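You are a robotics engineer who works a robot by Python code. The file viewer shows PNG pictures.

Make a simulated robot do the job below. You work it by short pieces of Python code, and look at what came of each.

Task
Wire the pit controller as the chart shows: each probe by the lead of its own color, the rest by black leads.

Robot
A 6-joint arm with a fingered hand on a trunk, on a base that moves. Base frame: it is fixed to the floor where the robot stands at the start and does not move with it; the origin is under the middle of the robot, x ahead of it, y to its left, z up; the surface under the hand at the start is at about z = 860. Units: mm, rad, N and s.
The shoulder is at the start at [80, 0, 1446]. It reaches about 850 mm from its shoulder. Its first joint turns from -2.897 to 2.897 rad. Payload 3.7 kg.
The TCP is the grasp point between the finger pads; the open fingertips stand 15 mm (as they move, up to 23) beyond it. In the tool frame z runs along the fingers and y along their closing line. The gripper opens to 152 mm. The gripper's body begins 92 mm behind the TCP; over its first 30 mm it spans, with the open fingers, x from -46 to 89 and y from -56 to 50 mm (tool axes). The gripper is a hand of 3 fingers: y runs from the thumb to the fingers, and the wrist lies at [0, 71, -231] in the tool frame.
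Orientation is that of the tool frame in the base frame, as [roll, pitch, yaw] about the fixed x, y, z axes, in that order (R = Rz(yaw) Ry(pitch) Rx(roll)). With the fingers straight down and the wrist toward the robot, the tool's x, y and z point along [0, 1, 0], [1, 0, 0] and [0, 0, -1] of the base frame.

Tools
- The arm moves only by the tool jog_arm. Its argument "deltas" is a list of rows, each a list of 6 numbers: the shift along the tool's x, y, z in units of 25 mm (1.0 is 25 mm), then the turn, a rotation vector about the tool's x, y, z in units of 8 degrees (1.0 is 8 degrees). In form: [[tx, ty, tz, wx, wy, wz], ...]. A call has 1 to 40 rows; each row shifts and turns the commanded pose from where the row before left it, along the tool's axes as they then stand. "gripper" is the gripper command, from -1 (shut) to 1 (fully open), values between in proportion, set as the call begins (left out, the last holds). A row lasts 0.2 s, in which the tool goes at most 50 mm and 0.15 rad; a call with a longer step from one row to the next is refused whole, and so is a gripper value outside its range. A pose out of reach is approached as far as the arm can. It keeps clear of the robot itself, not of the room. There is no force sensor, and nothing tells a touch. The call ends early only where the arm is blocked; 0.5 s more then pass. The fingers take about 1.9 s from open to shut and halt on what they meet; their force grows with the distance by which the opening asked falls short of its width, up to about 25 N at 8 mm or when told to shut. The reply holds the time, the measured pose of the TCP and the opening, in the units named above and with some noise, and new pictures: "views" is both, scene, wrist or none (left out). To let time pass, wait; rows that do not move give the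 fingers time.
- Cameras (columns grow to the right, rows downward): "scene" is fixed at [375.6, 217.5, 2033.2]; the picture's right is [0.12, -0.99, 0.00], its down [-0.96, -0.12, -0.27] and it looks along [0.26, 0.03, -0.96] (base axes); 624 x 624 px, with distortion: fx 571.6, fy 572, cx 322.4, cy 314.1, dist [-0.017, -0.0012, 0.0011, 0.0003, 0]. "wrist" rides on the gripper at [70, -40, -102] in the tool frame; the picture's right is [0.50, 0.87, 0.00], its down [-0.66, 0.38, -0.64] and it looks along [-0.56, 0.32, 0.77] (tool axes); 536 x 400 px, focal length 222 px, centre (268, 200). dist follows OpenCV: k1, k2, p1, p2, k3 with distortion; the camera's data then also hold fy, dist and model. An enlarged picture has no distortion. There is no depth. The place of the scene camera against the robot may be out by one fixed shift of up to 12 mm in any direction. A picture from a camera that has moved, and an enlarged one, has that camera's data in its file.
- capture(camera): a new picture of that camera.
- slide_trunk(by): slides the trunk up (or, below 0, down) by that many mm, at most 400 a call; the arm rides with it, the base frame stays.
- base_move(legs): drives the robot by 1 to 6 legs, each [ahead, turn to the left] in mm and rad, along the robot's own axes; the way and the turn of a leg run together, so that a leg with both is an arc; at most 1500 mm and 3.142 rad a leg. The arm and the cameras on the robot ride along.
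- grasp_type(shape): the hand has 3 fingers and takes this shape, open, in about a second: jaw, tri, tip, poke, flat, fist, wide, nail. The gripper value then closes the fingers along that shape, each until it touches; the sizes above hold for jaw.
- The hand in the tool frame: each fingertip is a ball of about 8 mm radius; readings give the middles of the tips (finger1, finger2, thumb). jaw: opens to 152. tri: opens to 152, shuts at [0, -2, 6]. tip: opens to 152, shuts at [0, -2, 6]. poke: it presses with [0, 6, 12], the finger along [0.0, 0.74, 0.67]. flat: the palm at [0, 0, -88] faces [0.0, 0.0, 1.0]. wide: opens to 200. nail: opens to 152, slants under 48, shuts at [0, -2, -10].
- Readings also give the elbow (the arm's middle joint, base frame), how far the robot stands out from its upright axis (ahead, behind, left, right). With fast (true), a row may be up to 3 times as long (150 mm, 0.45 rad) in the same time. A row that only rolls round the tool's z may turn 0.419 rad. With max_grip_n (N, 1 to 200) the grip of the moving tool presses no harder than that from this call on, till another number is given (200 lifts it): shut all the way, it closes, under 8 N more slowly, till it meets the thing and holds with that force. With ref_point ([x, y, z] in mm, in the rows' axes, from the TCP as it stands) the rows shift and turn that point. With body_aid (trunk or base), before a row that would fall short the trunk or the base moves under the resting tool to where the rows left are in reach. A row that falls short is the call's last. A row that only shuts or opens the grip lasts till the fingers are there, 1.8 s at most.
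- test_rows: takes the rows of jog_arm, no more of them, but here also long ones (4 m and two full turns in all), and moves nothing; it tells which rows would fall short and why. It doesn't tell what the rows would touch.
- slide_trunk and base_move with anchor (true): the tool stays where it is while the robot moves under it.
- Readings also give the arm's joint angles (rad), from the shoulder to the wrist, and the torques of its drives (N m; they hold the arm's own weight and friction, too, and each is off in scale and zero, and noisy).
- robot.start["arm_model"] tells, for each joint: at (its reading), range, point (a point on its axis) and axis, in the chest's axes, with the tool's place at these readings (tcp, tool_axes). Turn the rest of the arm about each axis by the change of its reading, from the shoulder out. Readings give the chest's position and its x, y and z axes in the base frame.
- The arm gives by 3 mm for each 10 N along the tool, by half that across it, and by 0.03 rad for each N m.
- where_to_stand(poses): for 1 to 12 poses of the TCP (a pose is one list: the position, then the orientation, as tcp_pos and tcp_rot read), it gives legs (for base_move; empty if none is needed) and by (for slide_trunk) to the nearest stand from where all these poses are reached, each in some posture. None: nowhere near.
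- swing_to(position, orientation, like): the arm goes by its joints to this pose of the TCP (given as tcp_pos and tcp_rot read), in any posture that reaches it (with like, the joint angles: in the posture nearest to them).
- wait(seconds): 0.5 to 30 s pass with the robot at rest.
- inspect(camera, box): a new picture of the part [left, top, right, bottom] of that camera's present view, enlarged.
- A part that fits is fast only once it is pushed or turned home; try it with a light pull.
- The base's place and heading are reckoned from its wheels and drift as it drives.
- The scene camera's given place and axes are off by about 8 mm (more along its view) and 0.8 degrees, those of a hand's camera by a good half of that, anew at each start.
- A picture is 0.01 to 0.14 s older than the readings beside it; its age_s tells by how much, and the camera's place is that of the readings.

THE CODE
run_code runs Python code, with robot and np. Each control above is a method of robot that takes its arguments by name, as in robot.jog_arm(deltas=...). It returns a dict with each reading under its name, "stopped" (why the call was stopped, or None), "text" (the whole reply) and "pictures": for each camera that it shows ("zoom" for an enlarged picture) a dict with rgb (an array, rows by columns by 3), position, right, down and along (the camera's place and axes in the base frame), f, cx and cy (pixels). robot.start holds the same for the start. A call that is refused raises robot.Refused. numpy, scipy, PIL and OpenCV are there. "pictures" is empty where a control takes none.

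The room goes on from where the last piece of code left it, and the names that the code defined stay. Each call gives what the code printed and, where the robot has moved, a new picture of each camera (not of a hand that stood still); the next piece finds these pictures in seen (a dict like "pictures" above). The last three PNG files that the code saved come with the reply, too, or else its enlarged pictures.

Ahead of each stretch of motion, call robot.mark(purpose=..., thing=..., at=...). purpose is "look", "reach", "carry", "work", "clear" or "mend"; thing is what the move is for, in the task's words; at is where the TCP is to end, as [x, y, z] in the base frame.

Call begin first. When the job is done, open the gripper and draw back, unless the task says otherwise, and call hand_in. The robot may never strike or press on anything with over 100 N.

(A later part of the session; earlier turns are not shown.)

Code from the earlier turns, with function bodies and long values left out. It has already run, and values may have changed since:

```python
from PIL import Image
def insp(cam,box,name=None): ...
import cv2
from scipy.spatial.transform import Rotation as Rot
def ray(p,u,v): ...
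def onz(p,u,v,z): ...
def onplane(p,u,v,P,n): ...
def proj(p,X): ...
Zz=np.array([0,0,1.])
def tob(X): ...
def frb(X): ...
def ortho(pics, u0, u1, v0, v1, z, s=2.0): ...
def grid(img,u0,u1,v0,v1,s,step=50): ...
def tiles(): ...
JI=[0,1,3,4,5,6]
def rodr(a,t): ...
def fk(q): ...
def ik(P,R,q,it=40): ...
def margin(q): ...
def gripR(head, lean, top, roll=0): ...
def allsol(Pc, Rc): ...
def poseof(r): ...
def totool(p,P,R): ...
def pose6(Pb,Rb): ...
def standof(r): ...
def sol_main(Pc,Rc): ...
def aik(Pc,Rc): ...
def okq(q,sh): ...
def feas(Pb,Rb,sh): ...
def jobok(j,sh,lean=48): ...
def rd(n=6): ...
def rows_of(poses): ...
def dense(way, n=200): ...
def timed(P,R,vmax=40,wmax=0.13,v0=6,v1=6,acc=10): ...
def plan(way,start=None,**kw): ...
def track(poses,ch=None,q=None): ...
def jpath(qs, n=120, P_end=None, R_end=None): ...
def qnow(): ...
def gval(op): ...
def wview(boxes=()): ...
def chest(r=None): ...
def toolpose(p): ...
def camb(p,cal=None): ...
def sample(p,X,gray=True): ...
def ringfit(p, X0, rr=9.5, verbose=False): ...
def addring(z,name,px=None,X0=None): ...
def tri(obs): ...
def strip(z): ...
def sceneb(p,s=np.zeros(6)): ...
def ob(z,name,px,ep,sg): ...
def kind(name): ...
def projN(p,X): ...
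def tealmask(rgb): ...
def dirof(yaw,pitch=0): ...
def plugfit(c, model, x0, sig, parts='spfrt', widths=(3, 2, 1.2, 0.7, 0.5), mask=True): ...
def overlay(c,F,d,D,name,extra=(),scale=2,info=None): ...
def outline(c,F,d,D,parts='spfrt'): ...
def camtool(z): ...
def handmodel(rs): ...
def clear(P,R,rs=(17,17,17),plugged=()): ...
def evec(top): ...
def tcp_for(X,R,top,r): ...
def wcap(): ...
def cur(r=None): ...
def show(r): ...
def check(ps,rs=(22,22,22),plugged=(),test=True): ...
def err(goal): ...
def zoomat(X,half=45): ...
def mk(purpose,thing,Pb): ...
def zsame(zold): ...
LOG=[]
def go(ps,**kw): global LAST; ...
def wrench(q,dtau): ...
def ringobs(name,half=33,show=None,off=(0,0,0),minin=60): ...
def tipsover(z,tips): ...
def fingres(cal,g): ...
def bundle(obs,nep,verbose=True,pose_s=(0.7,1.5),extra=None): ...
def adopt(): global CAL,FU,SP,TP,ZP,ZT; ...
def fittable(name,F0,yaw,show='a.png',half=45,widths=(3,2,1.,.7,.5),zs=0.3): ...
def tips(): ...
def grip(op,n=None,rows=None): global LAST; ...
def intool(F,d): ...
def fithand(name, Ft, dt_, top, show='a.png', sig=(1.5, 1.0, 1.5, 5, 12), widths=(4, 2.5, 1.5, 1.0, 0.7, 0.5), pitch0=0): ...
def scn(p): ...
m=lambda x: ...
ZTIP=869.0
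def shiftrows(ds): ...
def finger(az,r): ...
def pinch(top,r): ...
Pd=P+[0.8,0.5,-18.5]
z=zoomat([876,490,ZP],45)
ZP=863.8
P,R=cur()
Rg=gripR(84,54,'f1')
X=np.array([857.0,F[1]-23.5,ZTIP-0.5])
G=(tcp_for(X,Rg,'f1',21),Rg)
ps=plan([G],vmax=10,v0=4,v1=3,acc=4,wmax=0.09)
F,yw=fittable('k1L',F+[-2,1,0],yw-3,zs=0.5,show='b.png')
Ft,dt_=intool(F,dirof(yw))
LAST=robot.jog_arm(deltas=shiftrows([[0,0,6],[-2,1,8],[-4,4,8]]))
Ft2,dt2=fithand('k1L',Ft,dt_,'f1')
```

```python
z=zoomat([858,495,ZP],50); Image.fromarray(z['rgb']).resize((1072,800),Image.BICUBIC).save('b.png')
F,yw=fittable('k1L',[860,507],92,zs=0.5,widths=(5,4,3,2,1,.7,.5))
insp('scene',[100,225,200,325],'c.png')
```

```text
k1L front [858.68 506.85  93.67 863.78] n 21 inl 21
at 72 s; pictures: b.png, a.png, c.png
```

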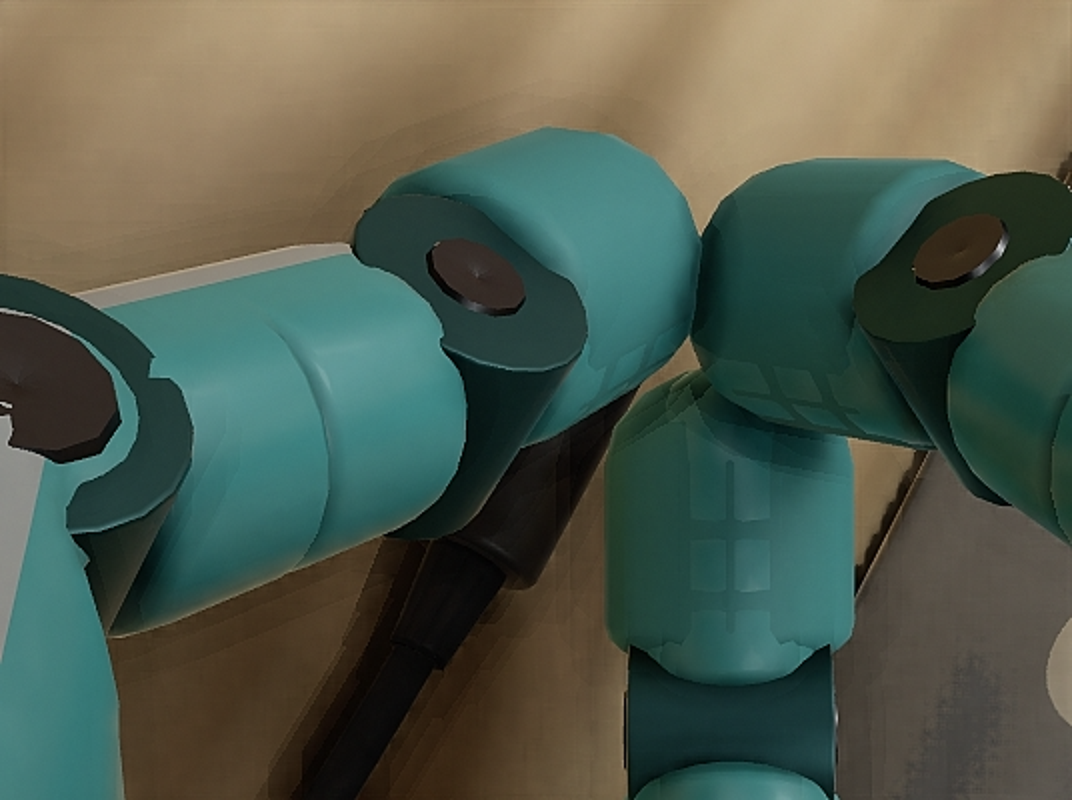

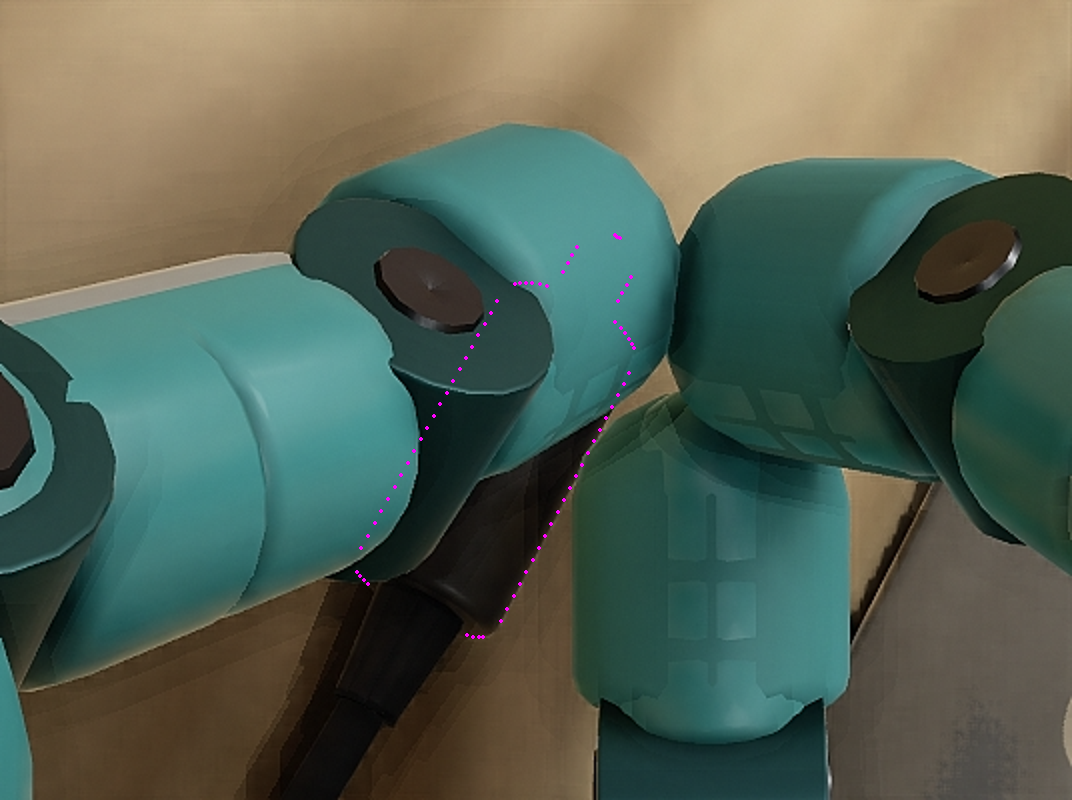

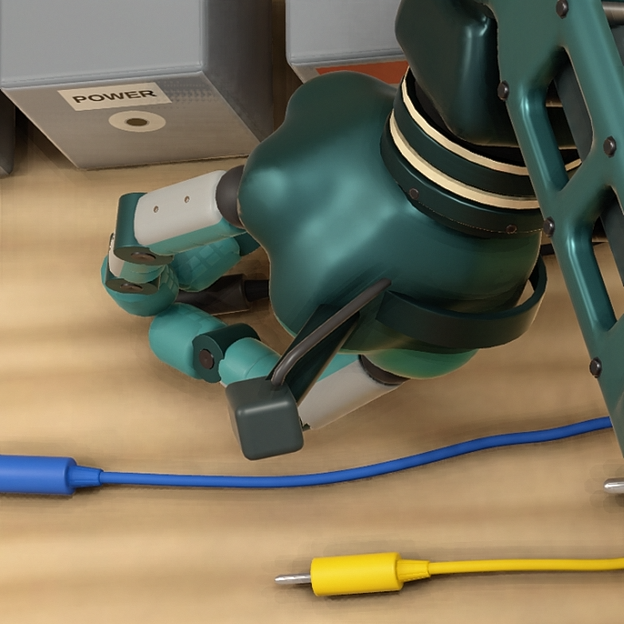

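```python
# gravity model of the drives from the free poses so far, to read the contact force
def greg(q):
    p,r,pts,axs=fk(q); g=np.array([0,0,-9.81]); cols=[]
    fl=r@np.array([0,-0.643,0.766])
    for (x,first) in ((pts[2],1),(pts[4],2),(pts[4]+fl*100,4),(p,5)):
        t=np.array([-axs[i]@np.cross((x-pts[i])/1000,g) if i<=first else 0 for i in range(6)])
        if first==2: t[3:]=0
        cols.append(t)
    return np.array(cols).T
FREE=[([0.152,0.867,0.452,-0.108,-2.011,-0.164],[-0.3,15.85,3.78,0.03,-0.68,-0.13]),([-0.328,0.347,1.602,0.735,-1.787,0.552],[-0.18,11.42,4.62,0.82,0.29,-0.25]),([-0.326,0.347,1.602,0.735,-1.789,0.55],[-0.23,10.89,5.2,0.67,0.23,-0.22]),
([-0.34,0.644,0.935,0.637,-1.944,-0.23],[0.09,14.6,4.67,0.71,-0.23,-0.24]),([-0.407,0.597,1.072,0.668,-1.991,-0.126],[-0.43,13.54,4.0,0.81,-0.18,-0.22]),([-0.36,0.651,0.93,0.616,-1.951,-0.201],[-0.42,14.8,4.22,0.77,-0.23,-0.28]),([-0.36,0.646,0.953,0.621,-1.963,-0.188],[-0.78,14.3,5.0,0.79,-0.32,-0.16]),
([-0.499,0.408,1.607,0.691,-1.995,0.735],[-0.24,11.35,4.99,0.6,0.02,-0.15]),([-0.583,0.679,0.981,0.557,-1.932,0.321],[-0.43,15.43,4.29,0.7,-0.22,-0.25]),([-0.581,0.679,0.979,0.557,-1.932,0.318],[-0.41,14.94,4.8,0.66,-0.23,-0.19]),([-0.44,0.469,1.293,0.796,-1.909,0.03],[-0.58,12.36,4.91,0.91,-0.11,-0.23]),([-0.311,0.476,1.194,0.787,-1.679,0.134],[-0.05,13.32,4.67,0.76,0.13,-0.28])]
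def gfit():
    global GW
    A=np.vstack([np.hstack([greg(np.array(q)),np.eye(6)]) for q,t in FREE]); b=np.concatenate([t for q,t in FREE]); w=np.tile([1,1,1,3,3,4],len(FREE))
    GW=np.linalg.lstsq(np.vstack([A*w[:,None],np.hstack([np.zeros((6,4)),np.eye(6)])]),np.r_[b*w,np.zeros(6)],rcond=None)[0]
    print(GW,(A@GW-b).reshape(-1,6).std(0))
gfit()
def force():
    q=qnow(); return wrench(q,np.array(LAST['joint torques'])[JI]-np.hstack([greg(q),np.eye(6)])@GW)
def show(r):
    P,R=cur()
    print('t',r['clock'],'P',P,'open',r['opening'],'r',[round(float(np.hypot(*t[:2])),1) for t in r['fingertips']],'tz',[t[2] for t in r['fingertips']],'F',np.round(force(),1),'stopped',r['stopped'])
def go(ps,**kw):
    global LAST
    rows=rows_of(ps)
    for i in range(0,len(rows),40):
        LAST=robot.jog_arm(deltas=rows[i:i+40],**kw)
        if LAST['stopped']: print(LAST['text']); break
    show(LAST); P,R=cur()
    print('  err',P-ps[-1][0],'mrad',Rot.from_matrix(R@ps[-1][1].T).as_rotvec()*1000,'q',qnow())
    LOG.append(dict(start=ps[0],goal=ps[-1],got=(P,R),q=qnow(),tau=np.array(LAST['joint torques'])[JI])); return LAST
def grip(op,n=None,rows=None):
    global LAST
    kw={} if n is None else dict(max_grip_n=n)
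    LAST=robot.jog_arm(deltas=rows or [[0,0,0,0,0,0]],gripper=gval(op),**kw); show(LAST)
print(force())
Rg=gripR(82,54,'f1'); X=F-22.5*dirof(yw)+[-2,0,0]; X[2]=ZTIP-1
G=(tcp_for(X-1.5*dirof(82),Rg,'f1',21),Rg)
P,R=cur()
ps=plan([(P+[2,-2,0],R),(G[0]+[0,0,13],Rg),G],vmax=8,v0=3,v1=3,acc=4)
if check(ps,(21,21,21)):
    mk('mend','left plug of the rearmost black lead',G[0]); go(ps,gripper=gval(27),max_grip_n=200); print(tips())
    F,yw=fittable('k1L',F,yw,zs=0.5,show='b.png')
    grip(8,5,rows=[[0]*6]*5); print(tips())
    F,yw=fittable('k1L',F,yw,zs=0.5)
```

```text
[ 2.63  0.93  0.69  0.19 -0.3  -0.09  0.08  0.11 -0.1  -0.12] [0.22 0.31 0.32 0.06 0.06 0.04]
[-0.24  0.13 -0.33]
rows 4 clear {'table': (0.7, 'f20'), 'box': (5.0, 'f27'), 'probe': (9.4, 'wrist'), 'chart': (51.9, 'wrist')} margin [2.57 1.44 0.63 2.17 0.14 2.6 ] max dq 0.06 nan 0 elbow min z 1119 qend [-0.28  0.72  0.66  0.68 -1.78 -0.41]
every row is in reach
t 73.5 P [856.82 482.92 881.14] open 26.3 r [21.9, 22.0, 20.7] tz [6.1, 5.7, 5.9] F [-0.6 -0.   3.9] stopped None
  err [-1.28 -1.3   1.12] mrad [ 3.96 -1.05 -1.92] q [-0.28  0.7   0.69  0.68 -1.79 -0.4 ]
[[859.7  500.45 895.37]
 [875.22 478.31 868.67]
 [839.11 483.91 868.94]]
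k1L front [858.47 505.89  93.25 863.69] n 56 inl 52
t 75.0 P [856.28 482.03 881.5 ] open 13.5 r [9.8, 11.8, 13.3] tz [5.6, 4.9, 5.3] F [ 0.3 -0.7  1.8] stopped None
[[857.86 492.19 886.11]
 [866.74 481.26 874.18]
 [845.12 483.81 872.7 ]]
k1L front [858.75 506.37  87.57 863.85] n 19 inl 19
at 75 s; pictures: scene, wrist, b.png, a.png
```

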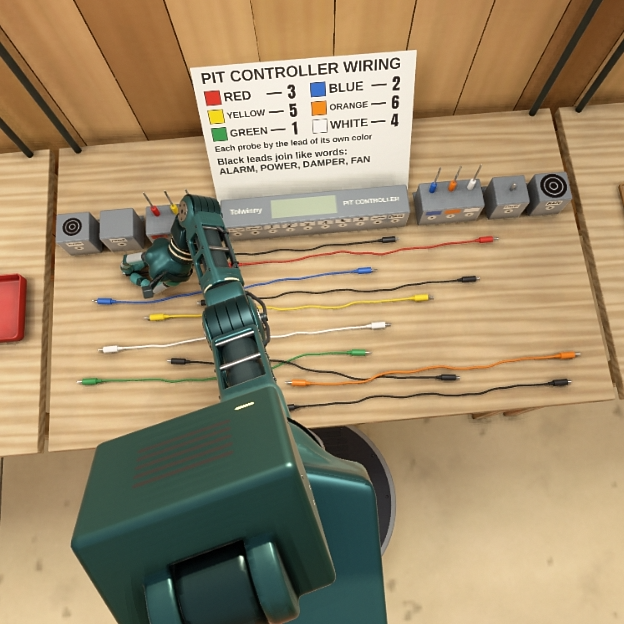

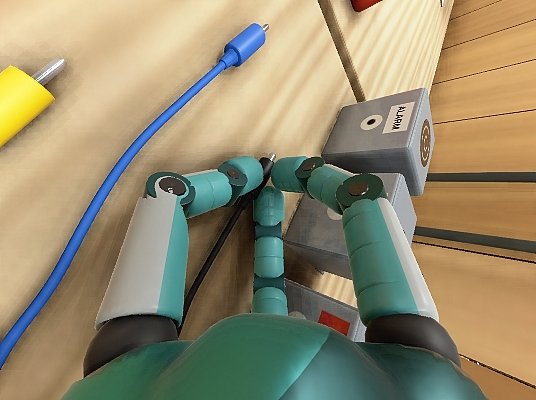

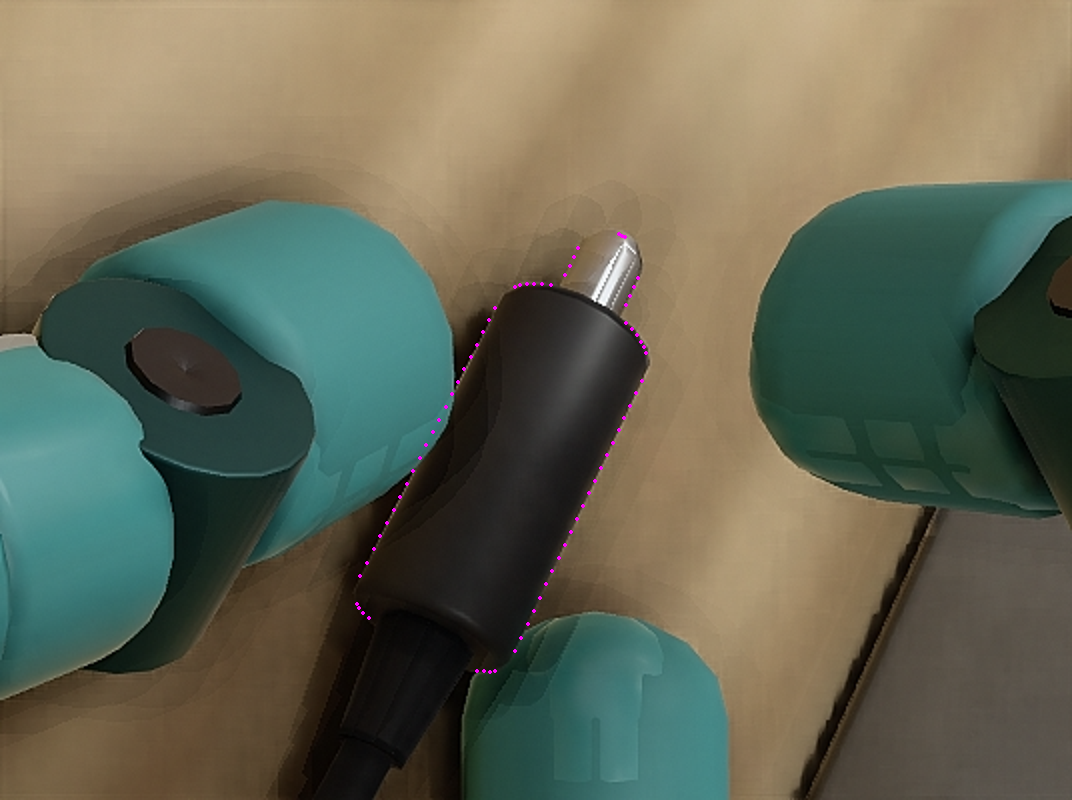

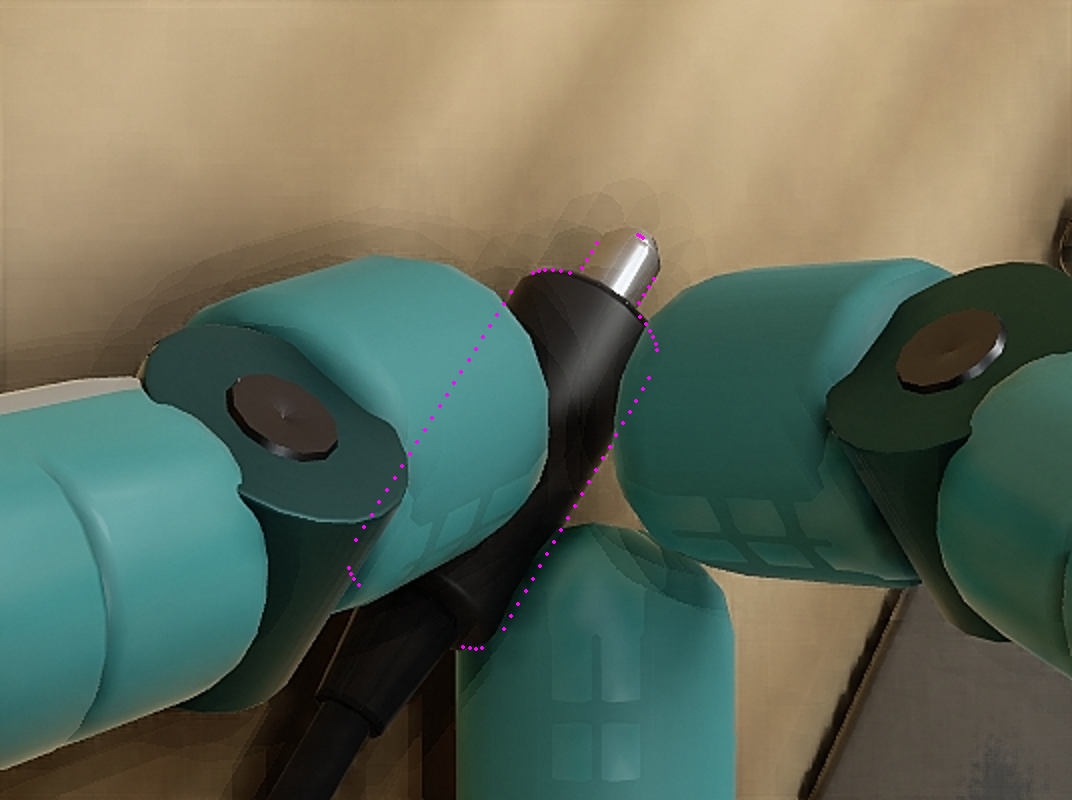

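```python
grip(24,200,rows=shiftrows([[1.5,2,0],[0,0,0]])); print(tips())
grip(8,5,rows=shiftrows([[0,0,-1.5],[0,0,-2],[0,0,-0.5],[0,0,0],[0,0,0]])); print(tips())
F,yw=fittable('k1L',F,yw+2,zs=0.5,show='b.png')
P,R=cur()
ps=plan([(P+[-8,4,0],R),(P+[-1,36,0],R)],vmax=7,v0=3,v1=3,acc=3)
go(ps); print(tips())
F,yw=fittable('k1L',F+cur()[0]-P,84,zs=0.5)
```

```text
t 75.9 P [860.35 484.9  880.34] open 22.2 r [14.8, 16.3, 17.8] tz [3.5, 5.2, 5.3] F [-0.3 -0.4  0.1] stopped None
[[861.85 496.34 890.4 ]
 [874.66 482.47 871.12]
 [845.59 485.6  869.44]]
t 77.3 P [861.18 485.34 878.31] open 12.3 r [6.1, 12.3, 14.0] tz [1.9, 5.9, 4.4] F [-2.  -0.8  6.1] stopped None
[[861.94 490.41 882.18]
 [872.28 485.39 870.44]
 [849.22 486.37 869.85]]
k1L front [860.5  505.48  88.09 863.57] n 26 inl 22
t 79.2 P [859.45 519.42 877.88] open 12.2 r [6.1, 14.4, 14.0] tz [1.9, 5.8, 4.4] F [-0.5 -3.   5.9] stopped None
  err [-0.73 -1.92 -0.42] mrad [-1.76 -0.83 -0.94] q [-0.35  0.83  0.43  0.69 -1.64 -0.44]
[[860.21 524.5  881.75]
 [872.11 518.36 869.01]
 [847.5  520.45 869.42]]
k1L front [861.61 541.03  86.14 863.93] n 13 inl 12
at 79 s; pictures: scene, wrist, b.png, a.png
```

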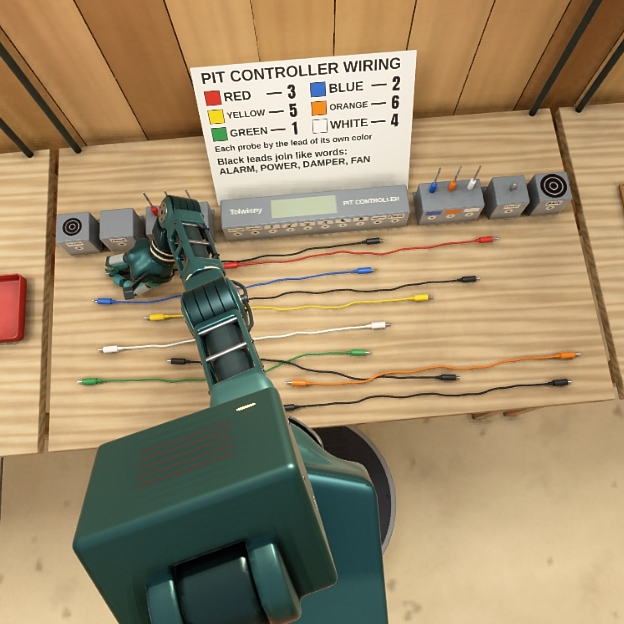

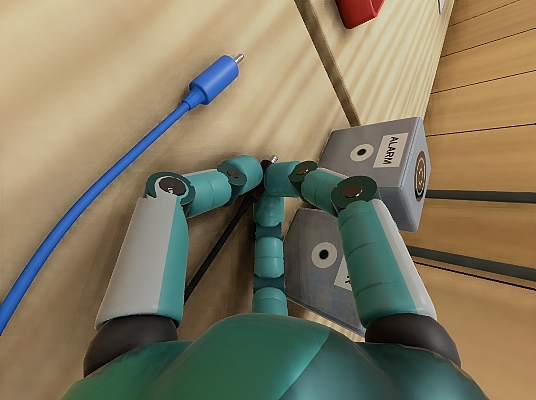

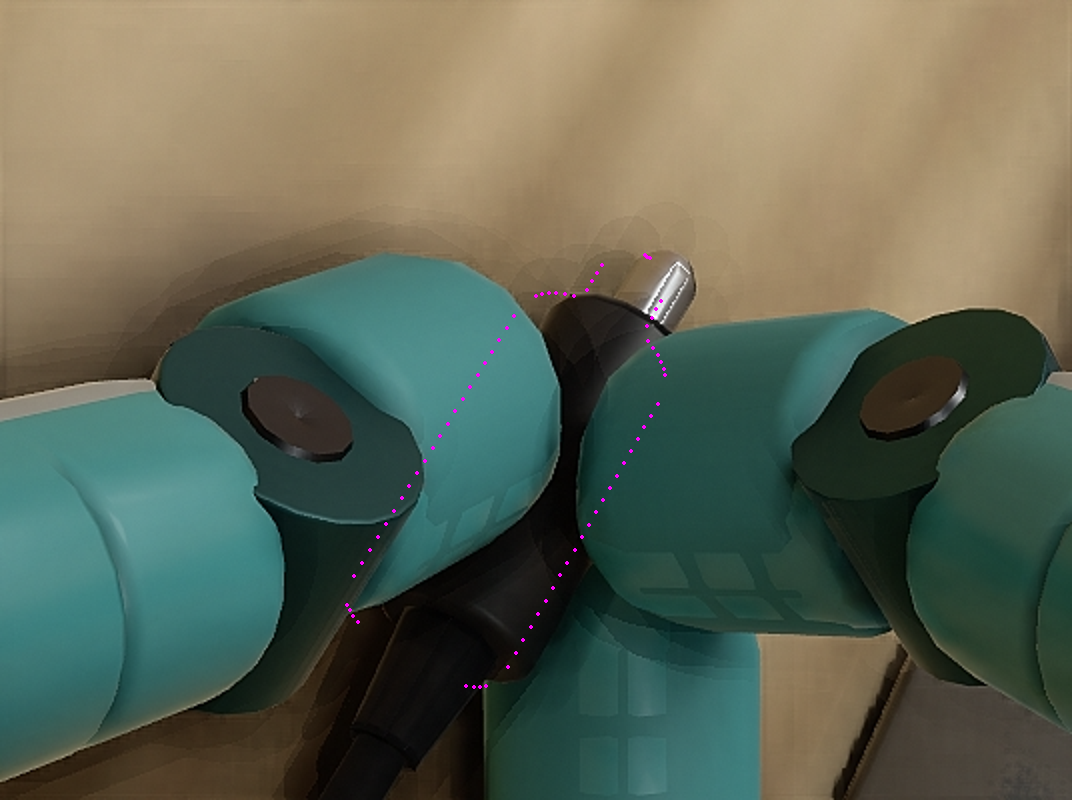

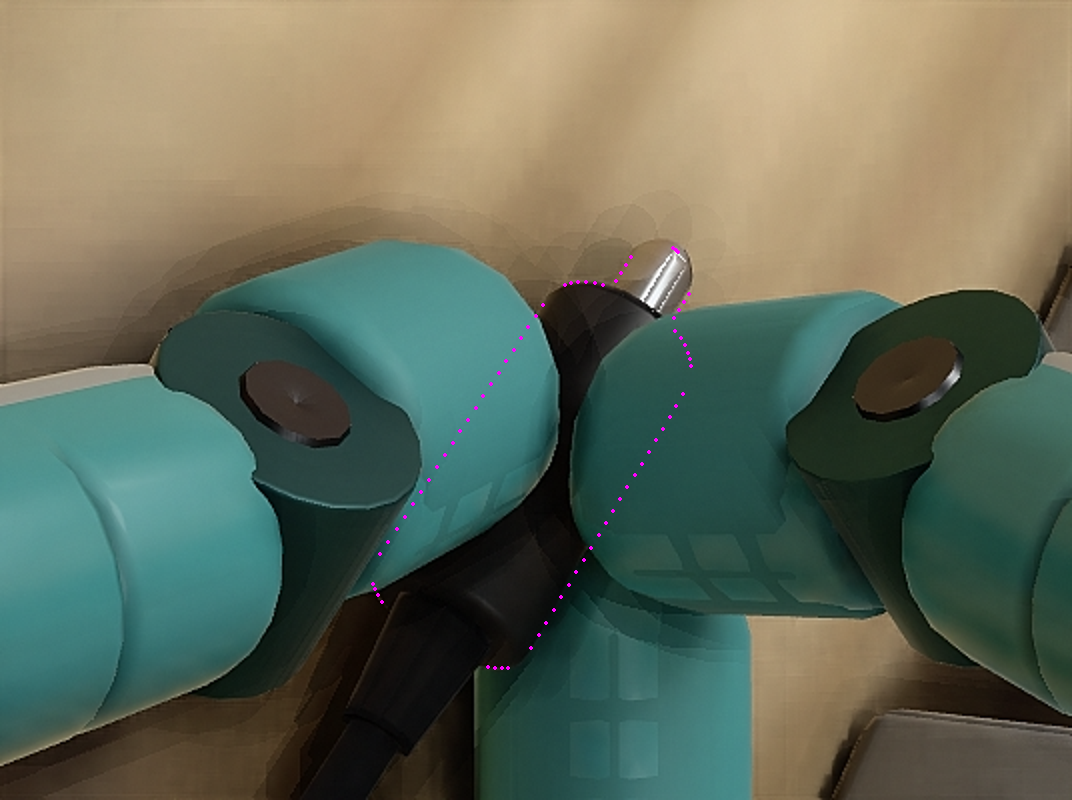

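```python
Ft,dt_=intool(F,dirof(yw))
mk('carry','left plug of the rearmost black lead',cur()[0]+[0,0,15])
LAST=robot.jog_arm(deltas=shiftrows([[0,-0.5,1.5],[0,-0.5,1.5],[0,0,2],[0,0,4],[0,0,6]])); show(LAST); print(tips())
Ft2,dt2=fithand('k1L',Ft,dt_,'f1'); print(Ft2,dt2,np.degrees(np.arcsin(dt2[2])))
```

```text
t 80.7 P [859.66 521.29 890.74] open 8.4 r [10.3, 10.7, 11.9] tz [4.8, 5.5, 6.4] F [-0.2 -0.7  0. ] stopped None
[[861.56 531.08 896.26]
 [868.85 521.13 882.99]
 [849.57 524.57 882.36]]
k1L in hand [-0.45  3.11 -3.11 -8.38 13.5 ] sd [0.38 0.42 0.73 0.92 1.28] n 23 inl 16 pinch from front 21.1 yaw 77.8 pitch 13.2
[ 2.32  0.21 23.68] [0.62 0.44 0.65] 40.53394282737765
at 81 s; pictures: scene, wrist, a.png
```

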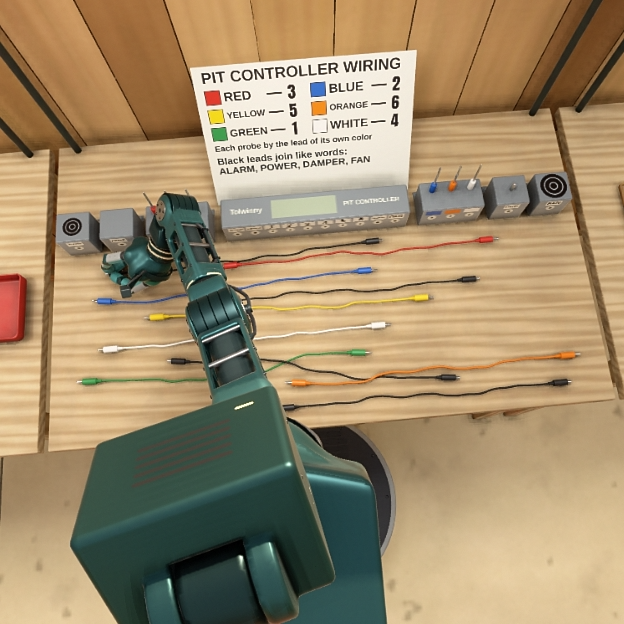

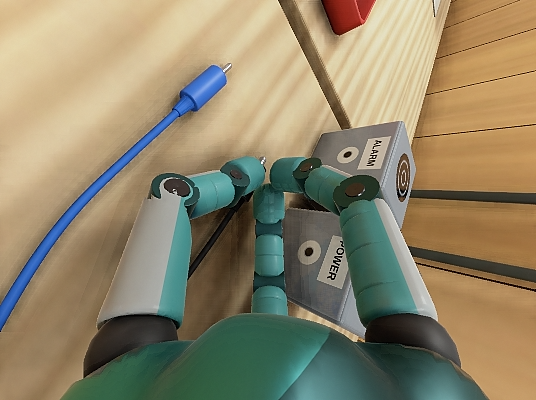

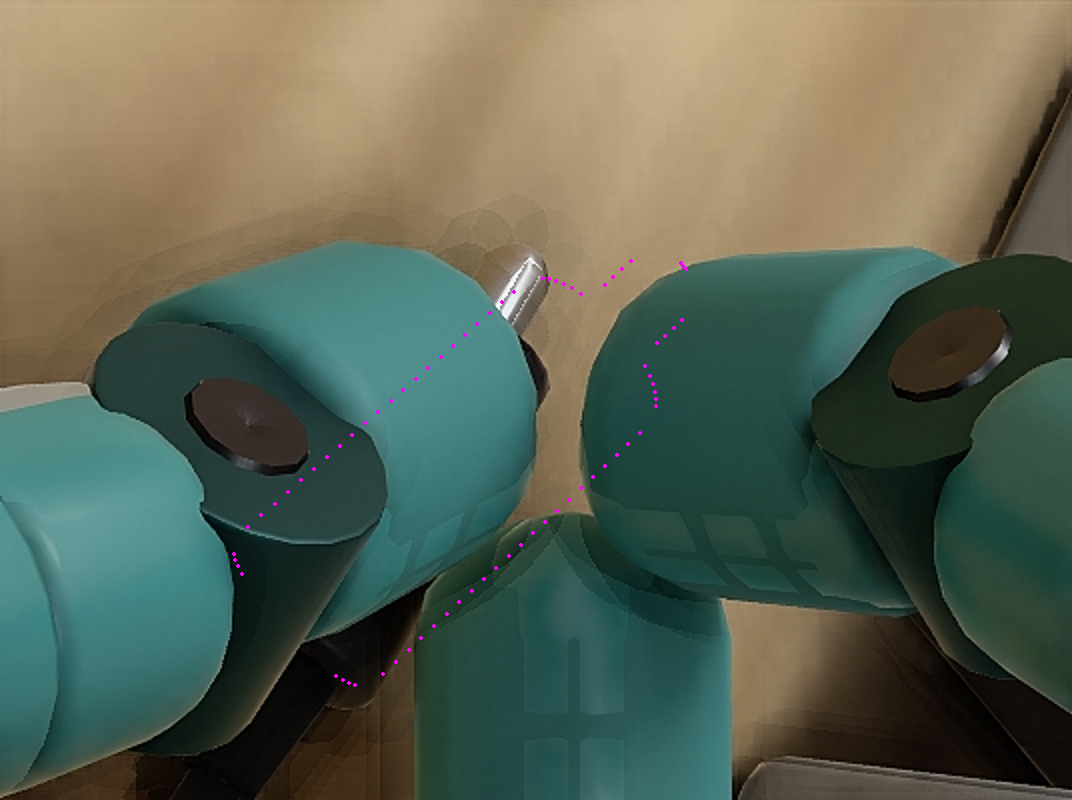

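```python
P,R=cur()
Gup=(np.array([822,520,925.]),gripR(62,38,'f1'))
print(clear(*Gup,(84,84,84)))
ps=plan([(P+[-8,0,14],rodr(Zz,-0.08)@R),Gup],vmax=25)
if check(ps,(12,12,12)):
    mk('mend','left plug of the rearmost black lead',Gup[0]); go(ps,max_grip_n=200)
    LAST=robot.grasp_type(shape='nail'); SHAPE='nail'
    grip(26)
    F,yw=fittable('k1L',[861.5,541],87,zs=0.5)
    ringobs('bALARM'); ringobs('bPOWER')
    for hd in (66,70,74):
        Rg=gripR(hd,35,'f1'); X=F-25*dirof(yw); X[2]=871
        print(hd,clear(tcp_for(X-2*dirof(hd),Rg,'f1',21),Rg,(21,21,21)))
```

```text
{'table': (27.1, 'f20'), 'box': (31.7, 'f20'), 'probe': (79.7, 'f20'), 'chart': (144.1, 'wrist')}
rows 6 clear {'table': (14.8, 'f23'), 'box': (6.9, 'f27'), 'probe': (6.9, 'wrist'), 'chart': (59.4, 'wrist')} margin [2.37 1.38 0.54 2.11 0.05 2.53] max dq 0.23 nan 0 elbow min z 1083 qend [-0.49  0.53  1.35  0.68 -1.95  0.47]
every row is in reach
t 82.1 P [823.2  519.75 925.11] open 8.5 r [12.7, 12.6, 11.9] tz [6.2, 5.3, 6.4] F [-0.2 -0.2 -0.1] stopped None
  err [ 1.2  -0.25  0.11] mrad [ 0.57 -0.11 -2.34] q [-0.49  0.52  1.36  0.68 -1.96  0.47]
t 85.8 P [821.08 519.69 926.  ] open 25.8 r [20.9, 21.4, 22.3] tz [-9.8, -9.7, -9.7] F [ 0.2 -0.   0.1] stopped None
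k1L front [861.46 541.18  89.01 863.77] n 66 inl 61
bALARM off [ 0.   -0.88 -0.06] r 9.13 inl 120
bPOWER off [ 0.   -1.04  0.02] r 9.121 inl 120
66 {'table': (1.3, 'f23'), 'box': (8.6, 'f26'), 'probe': (32.3, 'wrist'), 'chart': (104.6, 'wrist')}
70 {'table': (1.3, 'f23'), 'box': (4.9, 'f27'), 'probe': (25.9, 'wrist'), 'chart': (100.0, 'wrist')}
74 {'table': (1.3, 'f23'), 'box': (0.3, 'f27'), 'probe': (19.7, 'wrist'), 'chart': (96.0, 'wrist')}
at 86 s; pictures: scene, wrist, a.png
```

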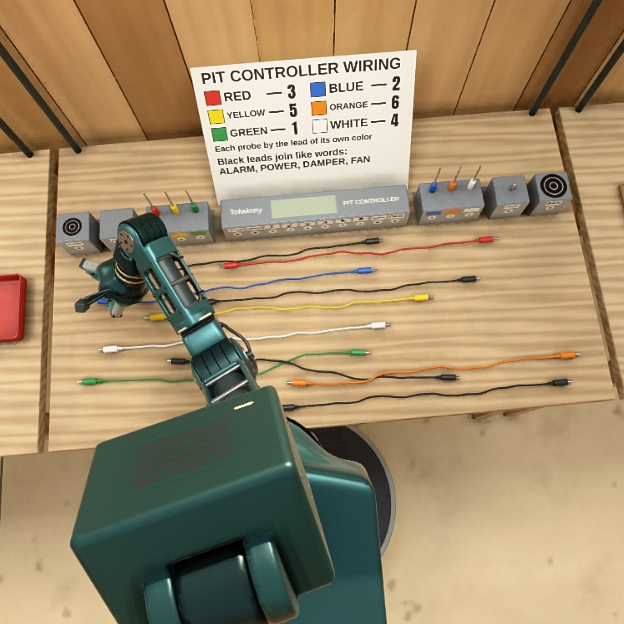

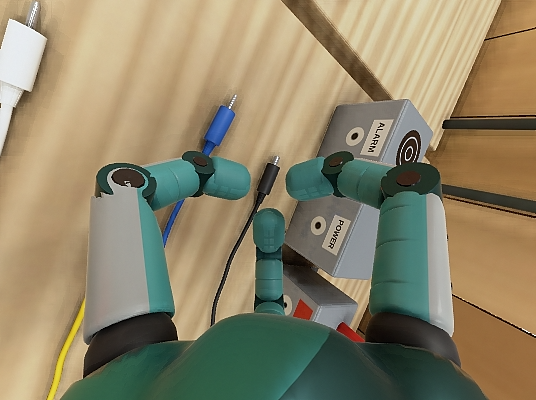

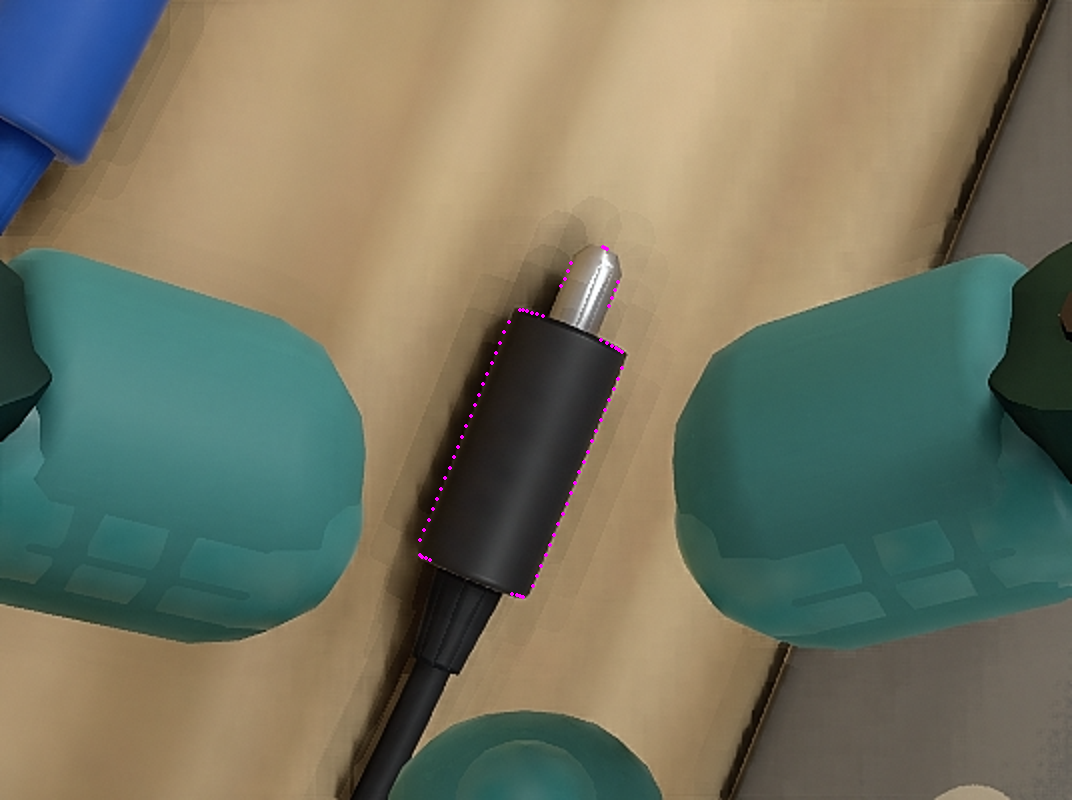

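```python
import inspect as _ins
w=wcap(); Image.fromarray(w['rgb']).resize((1072,800),Image.BICUBIC).save('a.png')
s_=robot.capture(camera='scene')['pictures']['scene']; Image.fromarray(s_['rgb']).resize((936,936),Image.BICUBIC).save('b.png')
def ortho2(u0,u1,v0,v1,z,s=1.0):
    c0=scn(insp('scene',[0,0,624,624]))
    cs_=[proj(c0,np.array([u,v,z])) for u in (u0,u1) for v in (v0,v1)]
    l,t=np.maximum(0,np.min(cs_,0)-3).astype(int); r,b=np.minimum(624,np.max(cs_,0)+3).astype(int)
    pics=[]
    for x in range(l,r,140):
        for y in range(t,b,140):
            x_=min(x,624-150); y_=min(y,624-150)
            pics.append(scn(insp('scene',[int(x_),int(y_),int(x_)+150,int(y_)+150])))
    H=int((u1-u0)*s);W=int((v1-v0)*s)
    Ug,Vg=np.meshgrid(u1-(np.arange(H)+.5)/s,v1-(np.arange(W)+.5)/s,indexing='ij')
    X=np.stack([Ug,Vg,np.full_like(Ug,z)],-1); out=np.zeros((H,W,3),np.uint8)
    for p in pics:
        q=projN(p,X); h,w=p['rgb'].shape[:2]
        m=(q[...,0]>1)&(q[...,0]<w-2)&(q[...,1]>1)&(q[...,1]<h-2)
        im=cv2.remap(p['rgb'],q[...,0].astype(np.float32)-.5,q[...,1].astype(np.float32)-.5,cv2.INTER_LINEAR); out[m]=im[m]
    return grid(out,u0,u1,v0,v1,s)
ortho2(480,1020,-500,680,ZP,1.3).save('c.png')
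```

```text
at 86 s; pictures: a.png, b.png, c.png
```

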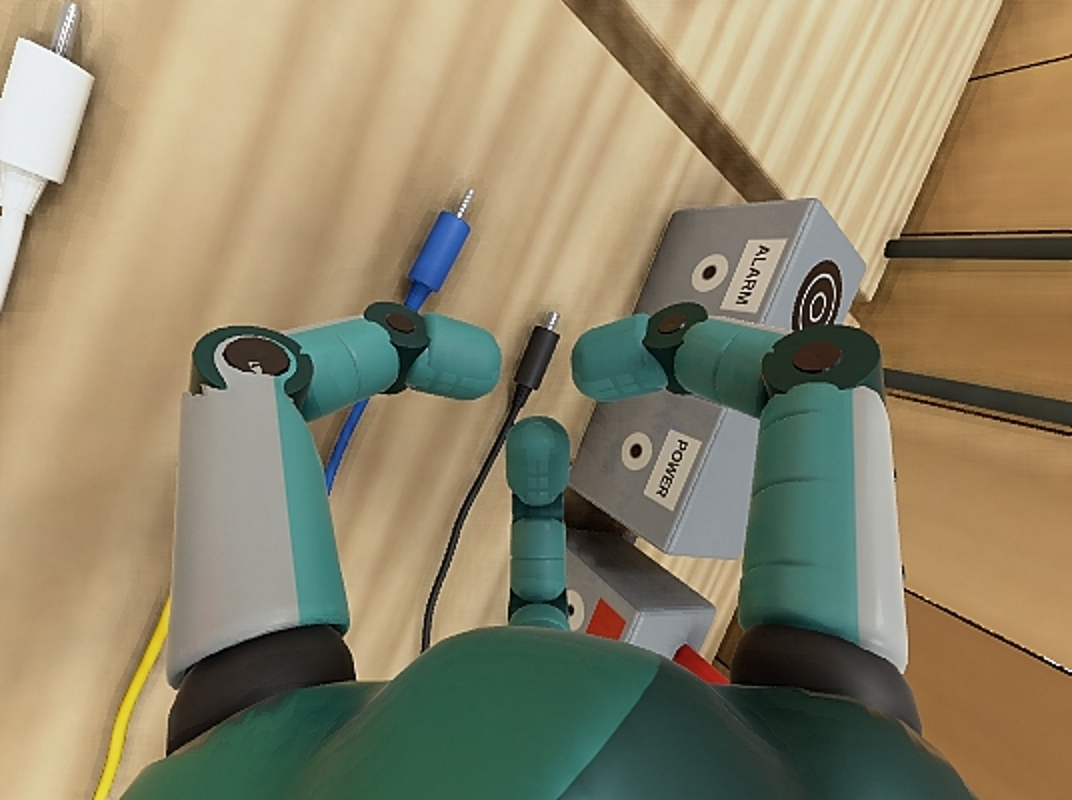

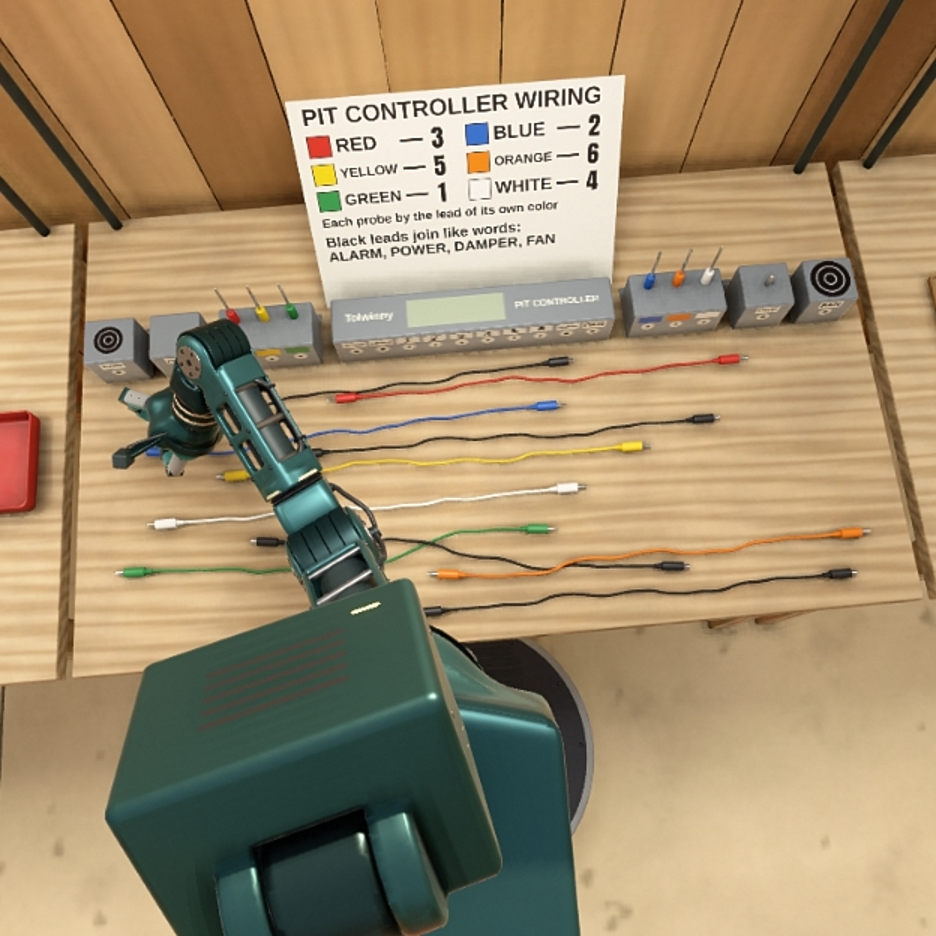

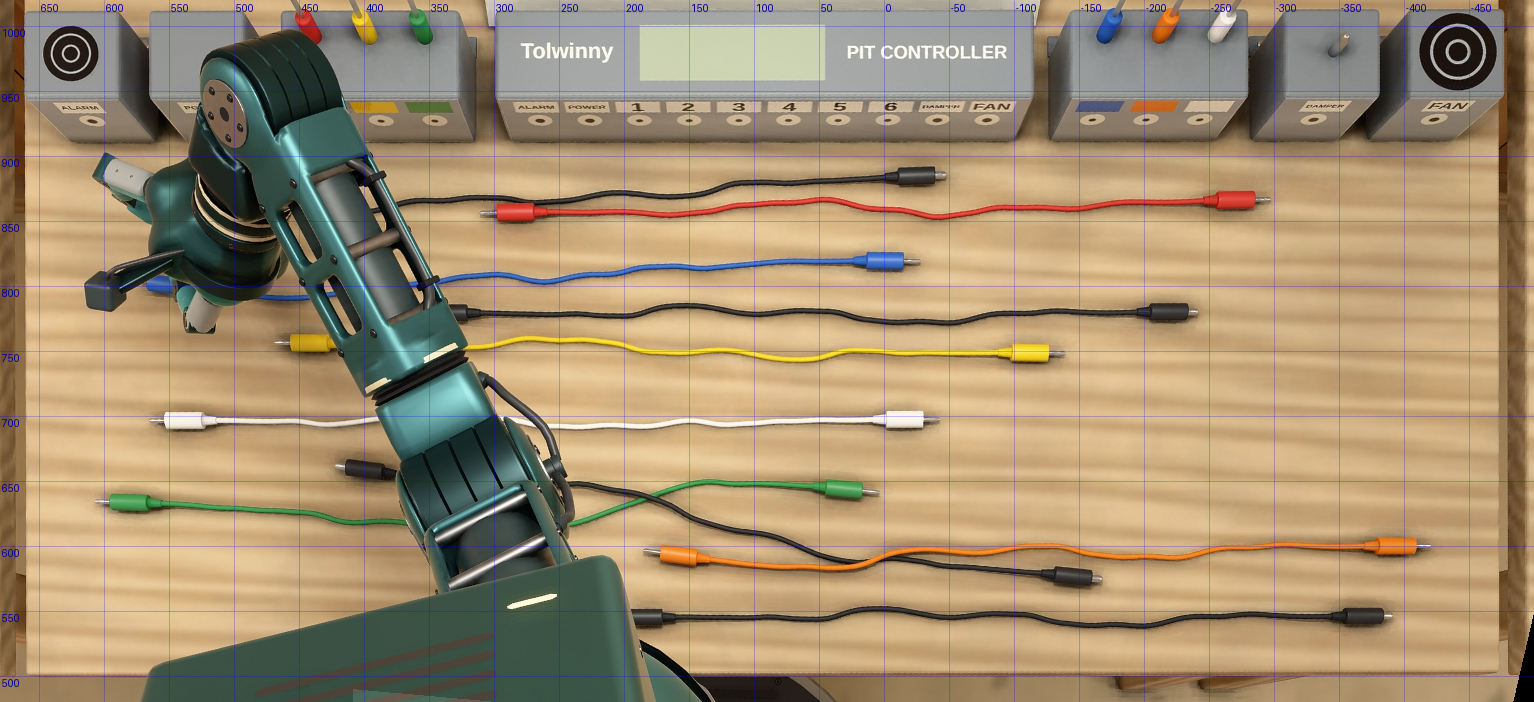

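```python
F,yw=fittable('k1L',[861.5,541.2],89,'a.png')
def pickpose(F,yw,head,lean,top,s,ztip,r=16.5,shift=(0,0)):
    # pose whose closed side tips are s behind the front face; open tips at height ztip
    R=gripR(head,lean,top); X=F-s*dirof(yw)+np.r_[shift,0]
    P=tcp_for(X,R,top,r); P[2]=tcp_for([0,0,ztip],R,top,22)[2]
    return P,R
for hd,sh in ((70,0),(72,-2),(76,-8),(79,-10),(80,-11),(82,-13)):
    P,R=pickpose(F,yw,hd,34,'f1',24.5,870.3,shift=(sh,0))
    q=track([(P,R)])[0]; print(hd,sh,P,clear(P,R,(22,22,22)),margin(q))
    S,L=handmodel((22,22,22)); X=P+S[:,:3]@R.T; print('   thumb distal',X[L.index('thumb3')],'f2 tip',X[L.index('f20')],'th tip',X[L.index('thumb0')])
```

```text
k1L front [861.45 541.16  89.06 863.77] n 67 inl 62
70 0 [865.26 528.24 868.33] {'table': (0.8, 'f23'), 'box': (4.3, 'f27'), 'probe': (25.1, 'wrist'), 'chart': (101.7, 'wrist')} [2.39 1.3  0.46 2.32 0.34 2.94]
   thumb distal [821.32 516.4  868.66] f2 tip [878.17 508.   870.3 ] th tip [842.36 521.04 870.3 ]
72 -2 [862.85 528.38 868.33] {'table': (0.8, 'f23'), 'box': (3.8, 'f27'), 'probe': (23.7, 'wrist'), 'chart': (101.3, 'wrist')} [2.39 1.27 0.41 2.33 0.34 2.98]
   thumb distal [819.35 515.01 868.66] f2 tip [876.46 508.61 870.3 ] th tip [840.22 520.38 870.3 ]
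76 -8 [856.03 528.62 868.33] {'table': (0.8, 'f23'), 'box': (5.1, 'f27'), 'probe': (22.8, 'wrist'), 'chart': (102.3, 'wrist')} [2.39 1.24 0.35 2.36 0.34 2.95]
   thumb distal [813.56 512.25 868.66] f2 tip [870.98 509.84 870.3 ] th tip [834.01 519.06 870.3 ]
79 -10 [853.4  528.76 868.33] {'table': (0.8, 'f23'), 'box': (4.1, 'f27'), 'probe': (20.2, 'wrist'), 'chart': (101.6, 'wrist')} [nan nan nan nan nan nan]
   thumb distal [811.85 510.19 868.66] f2 tip [869.31 510.79 870.3 ] th tip [831.91 518.06 870.3 ]
80 -11 [852.18 528.8  868.33] {'table': (0.8, 'f23'), 'box': (4.2, 'f27'), 'probe': (19.7, 'wrist'), 'chart': (101.7, 'wrist')} [nan nan nan nan nan nan]
   thumb distal [810.97 509.5  868.66] f2 tip [868.41 511.11 870.3 ] th tip [830.89 517.73 870.3 ]
82 -13 [849.76 528.86 868.33] {'table': (0.8, 'f23'), 'box': (4.6, 'f27'), 'probe': (18.7, 'wrist'), 'chart': (101.9, 'wrist')} [nan nan nan nan nan nan]
   thumb distal [809.24 508.14 868.66] f2 tip [866.59 511.75 870.3 ] th tip [828.86 517.06 870.3 ]
at 86 s; pictures: a.png
```

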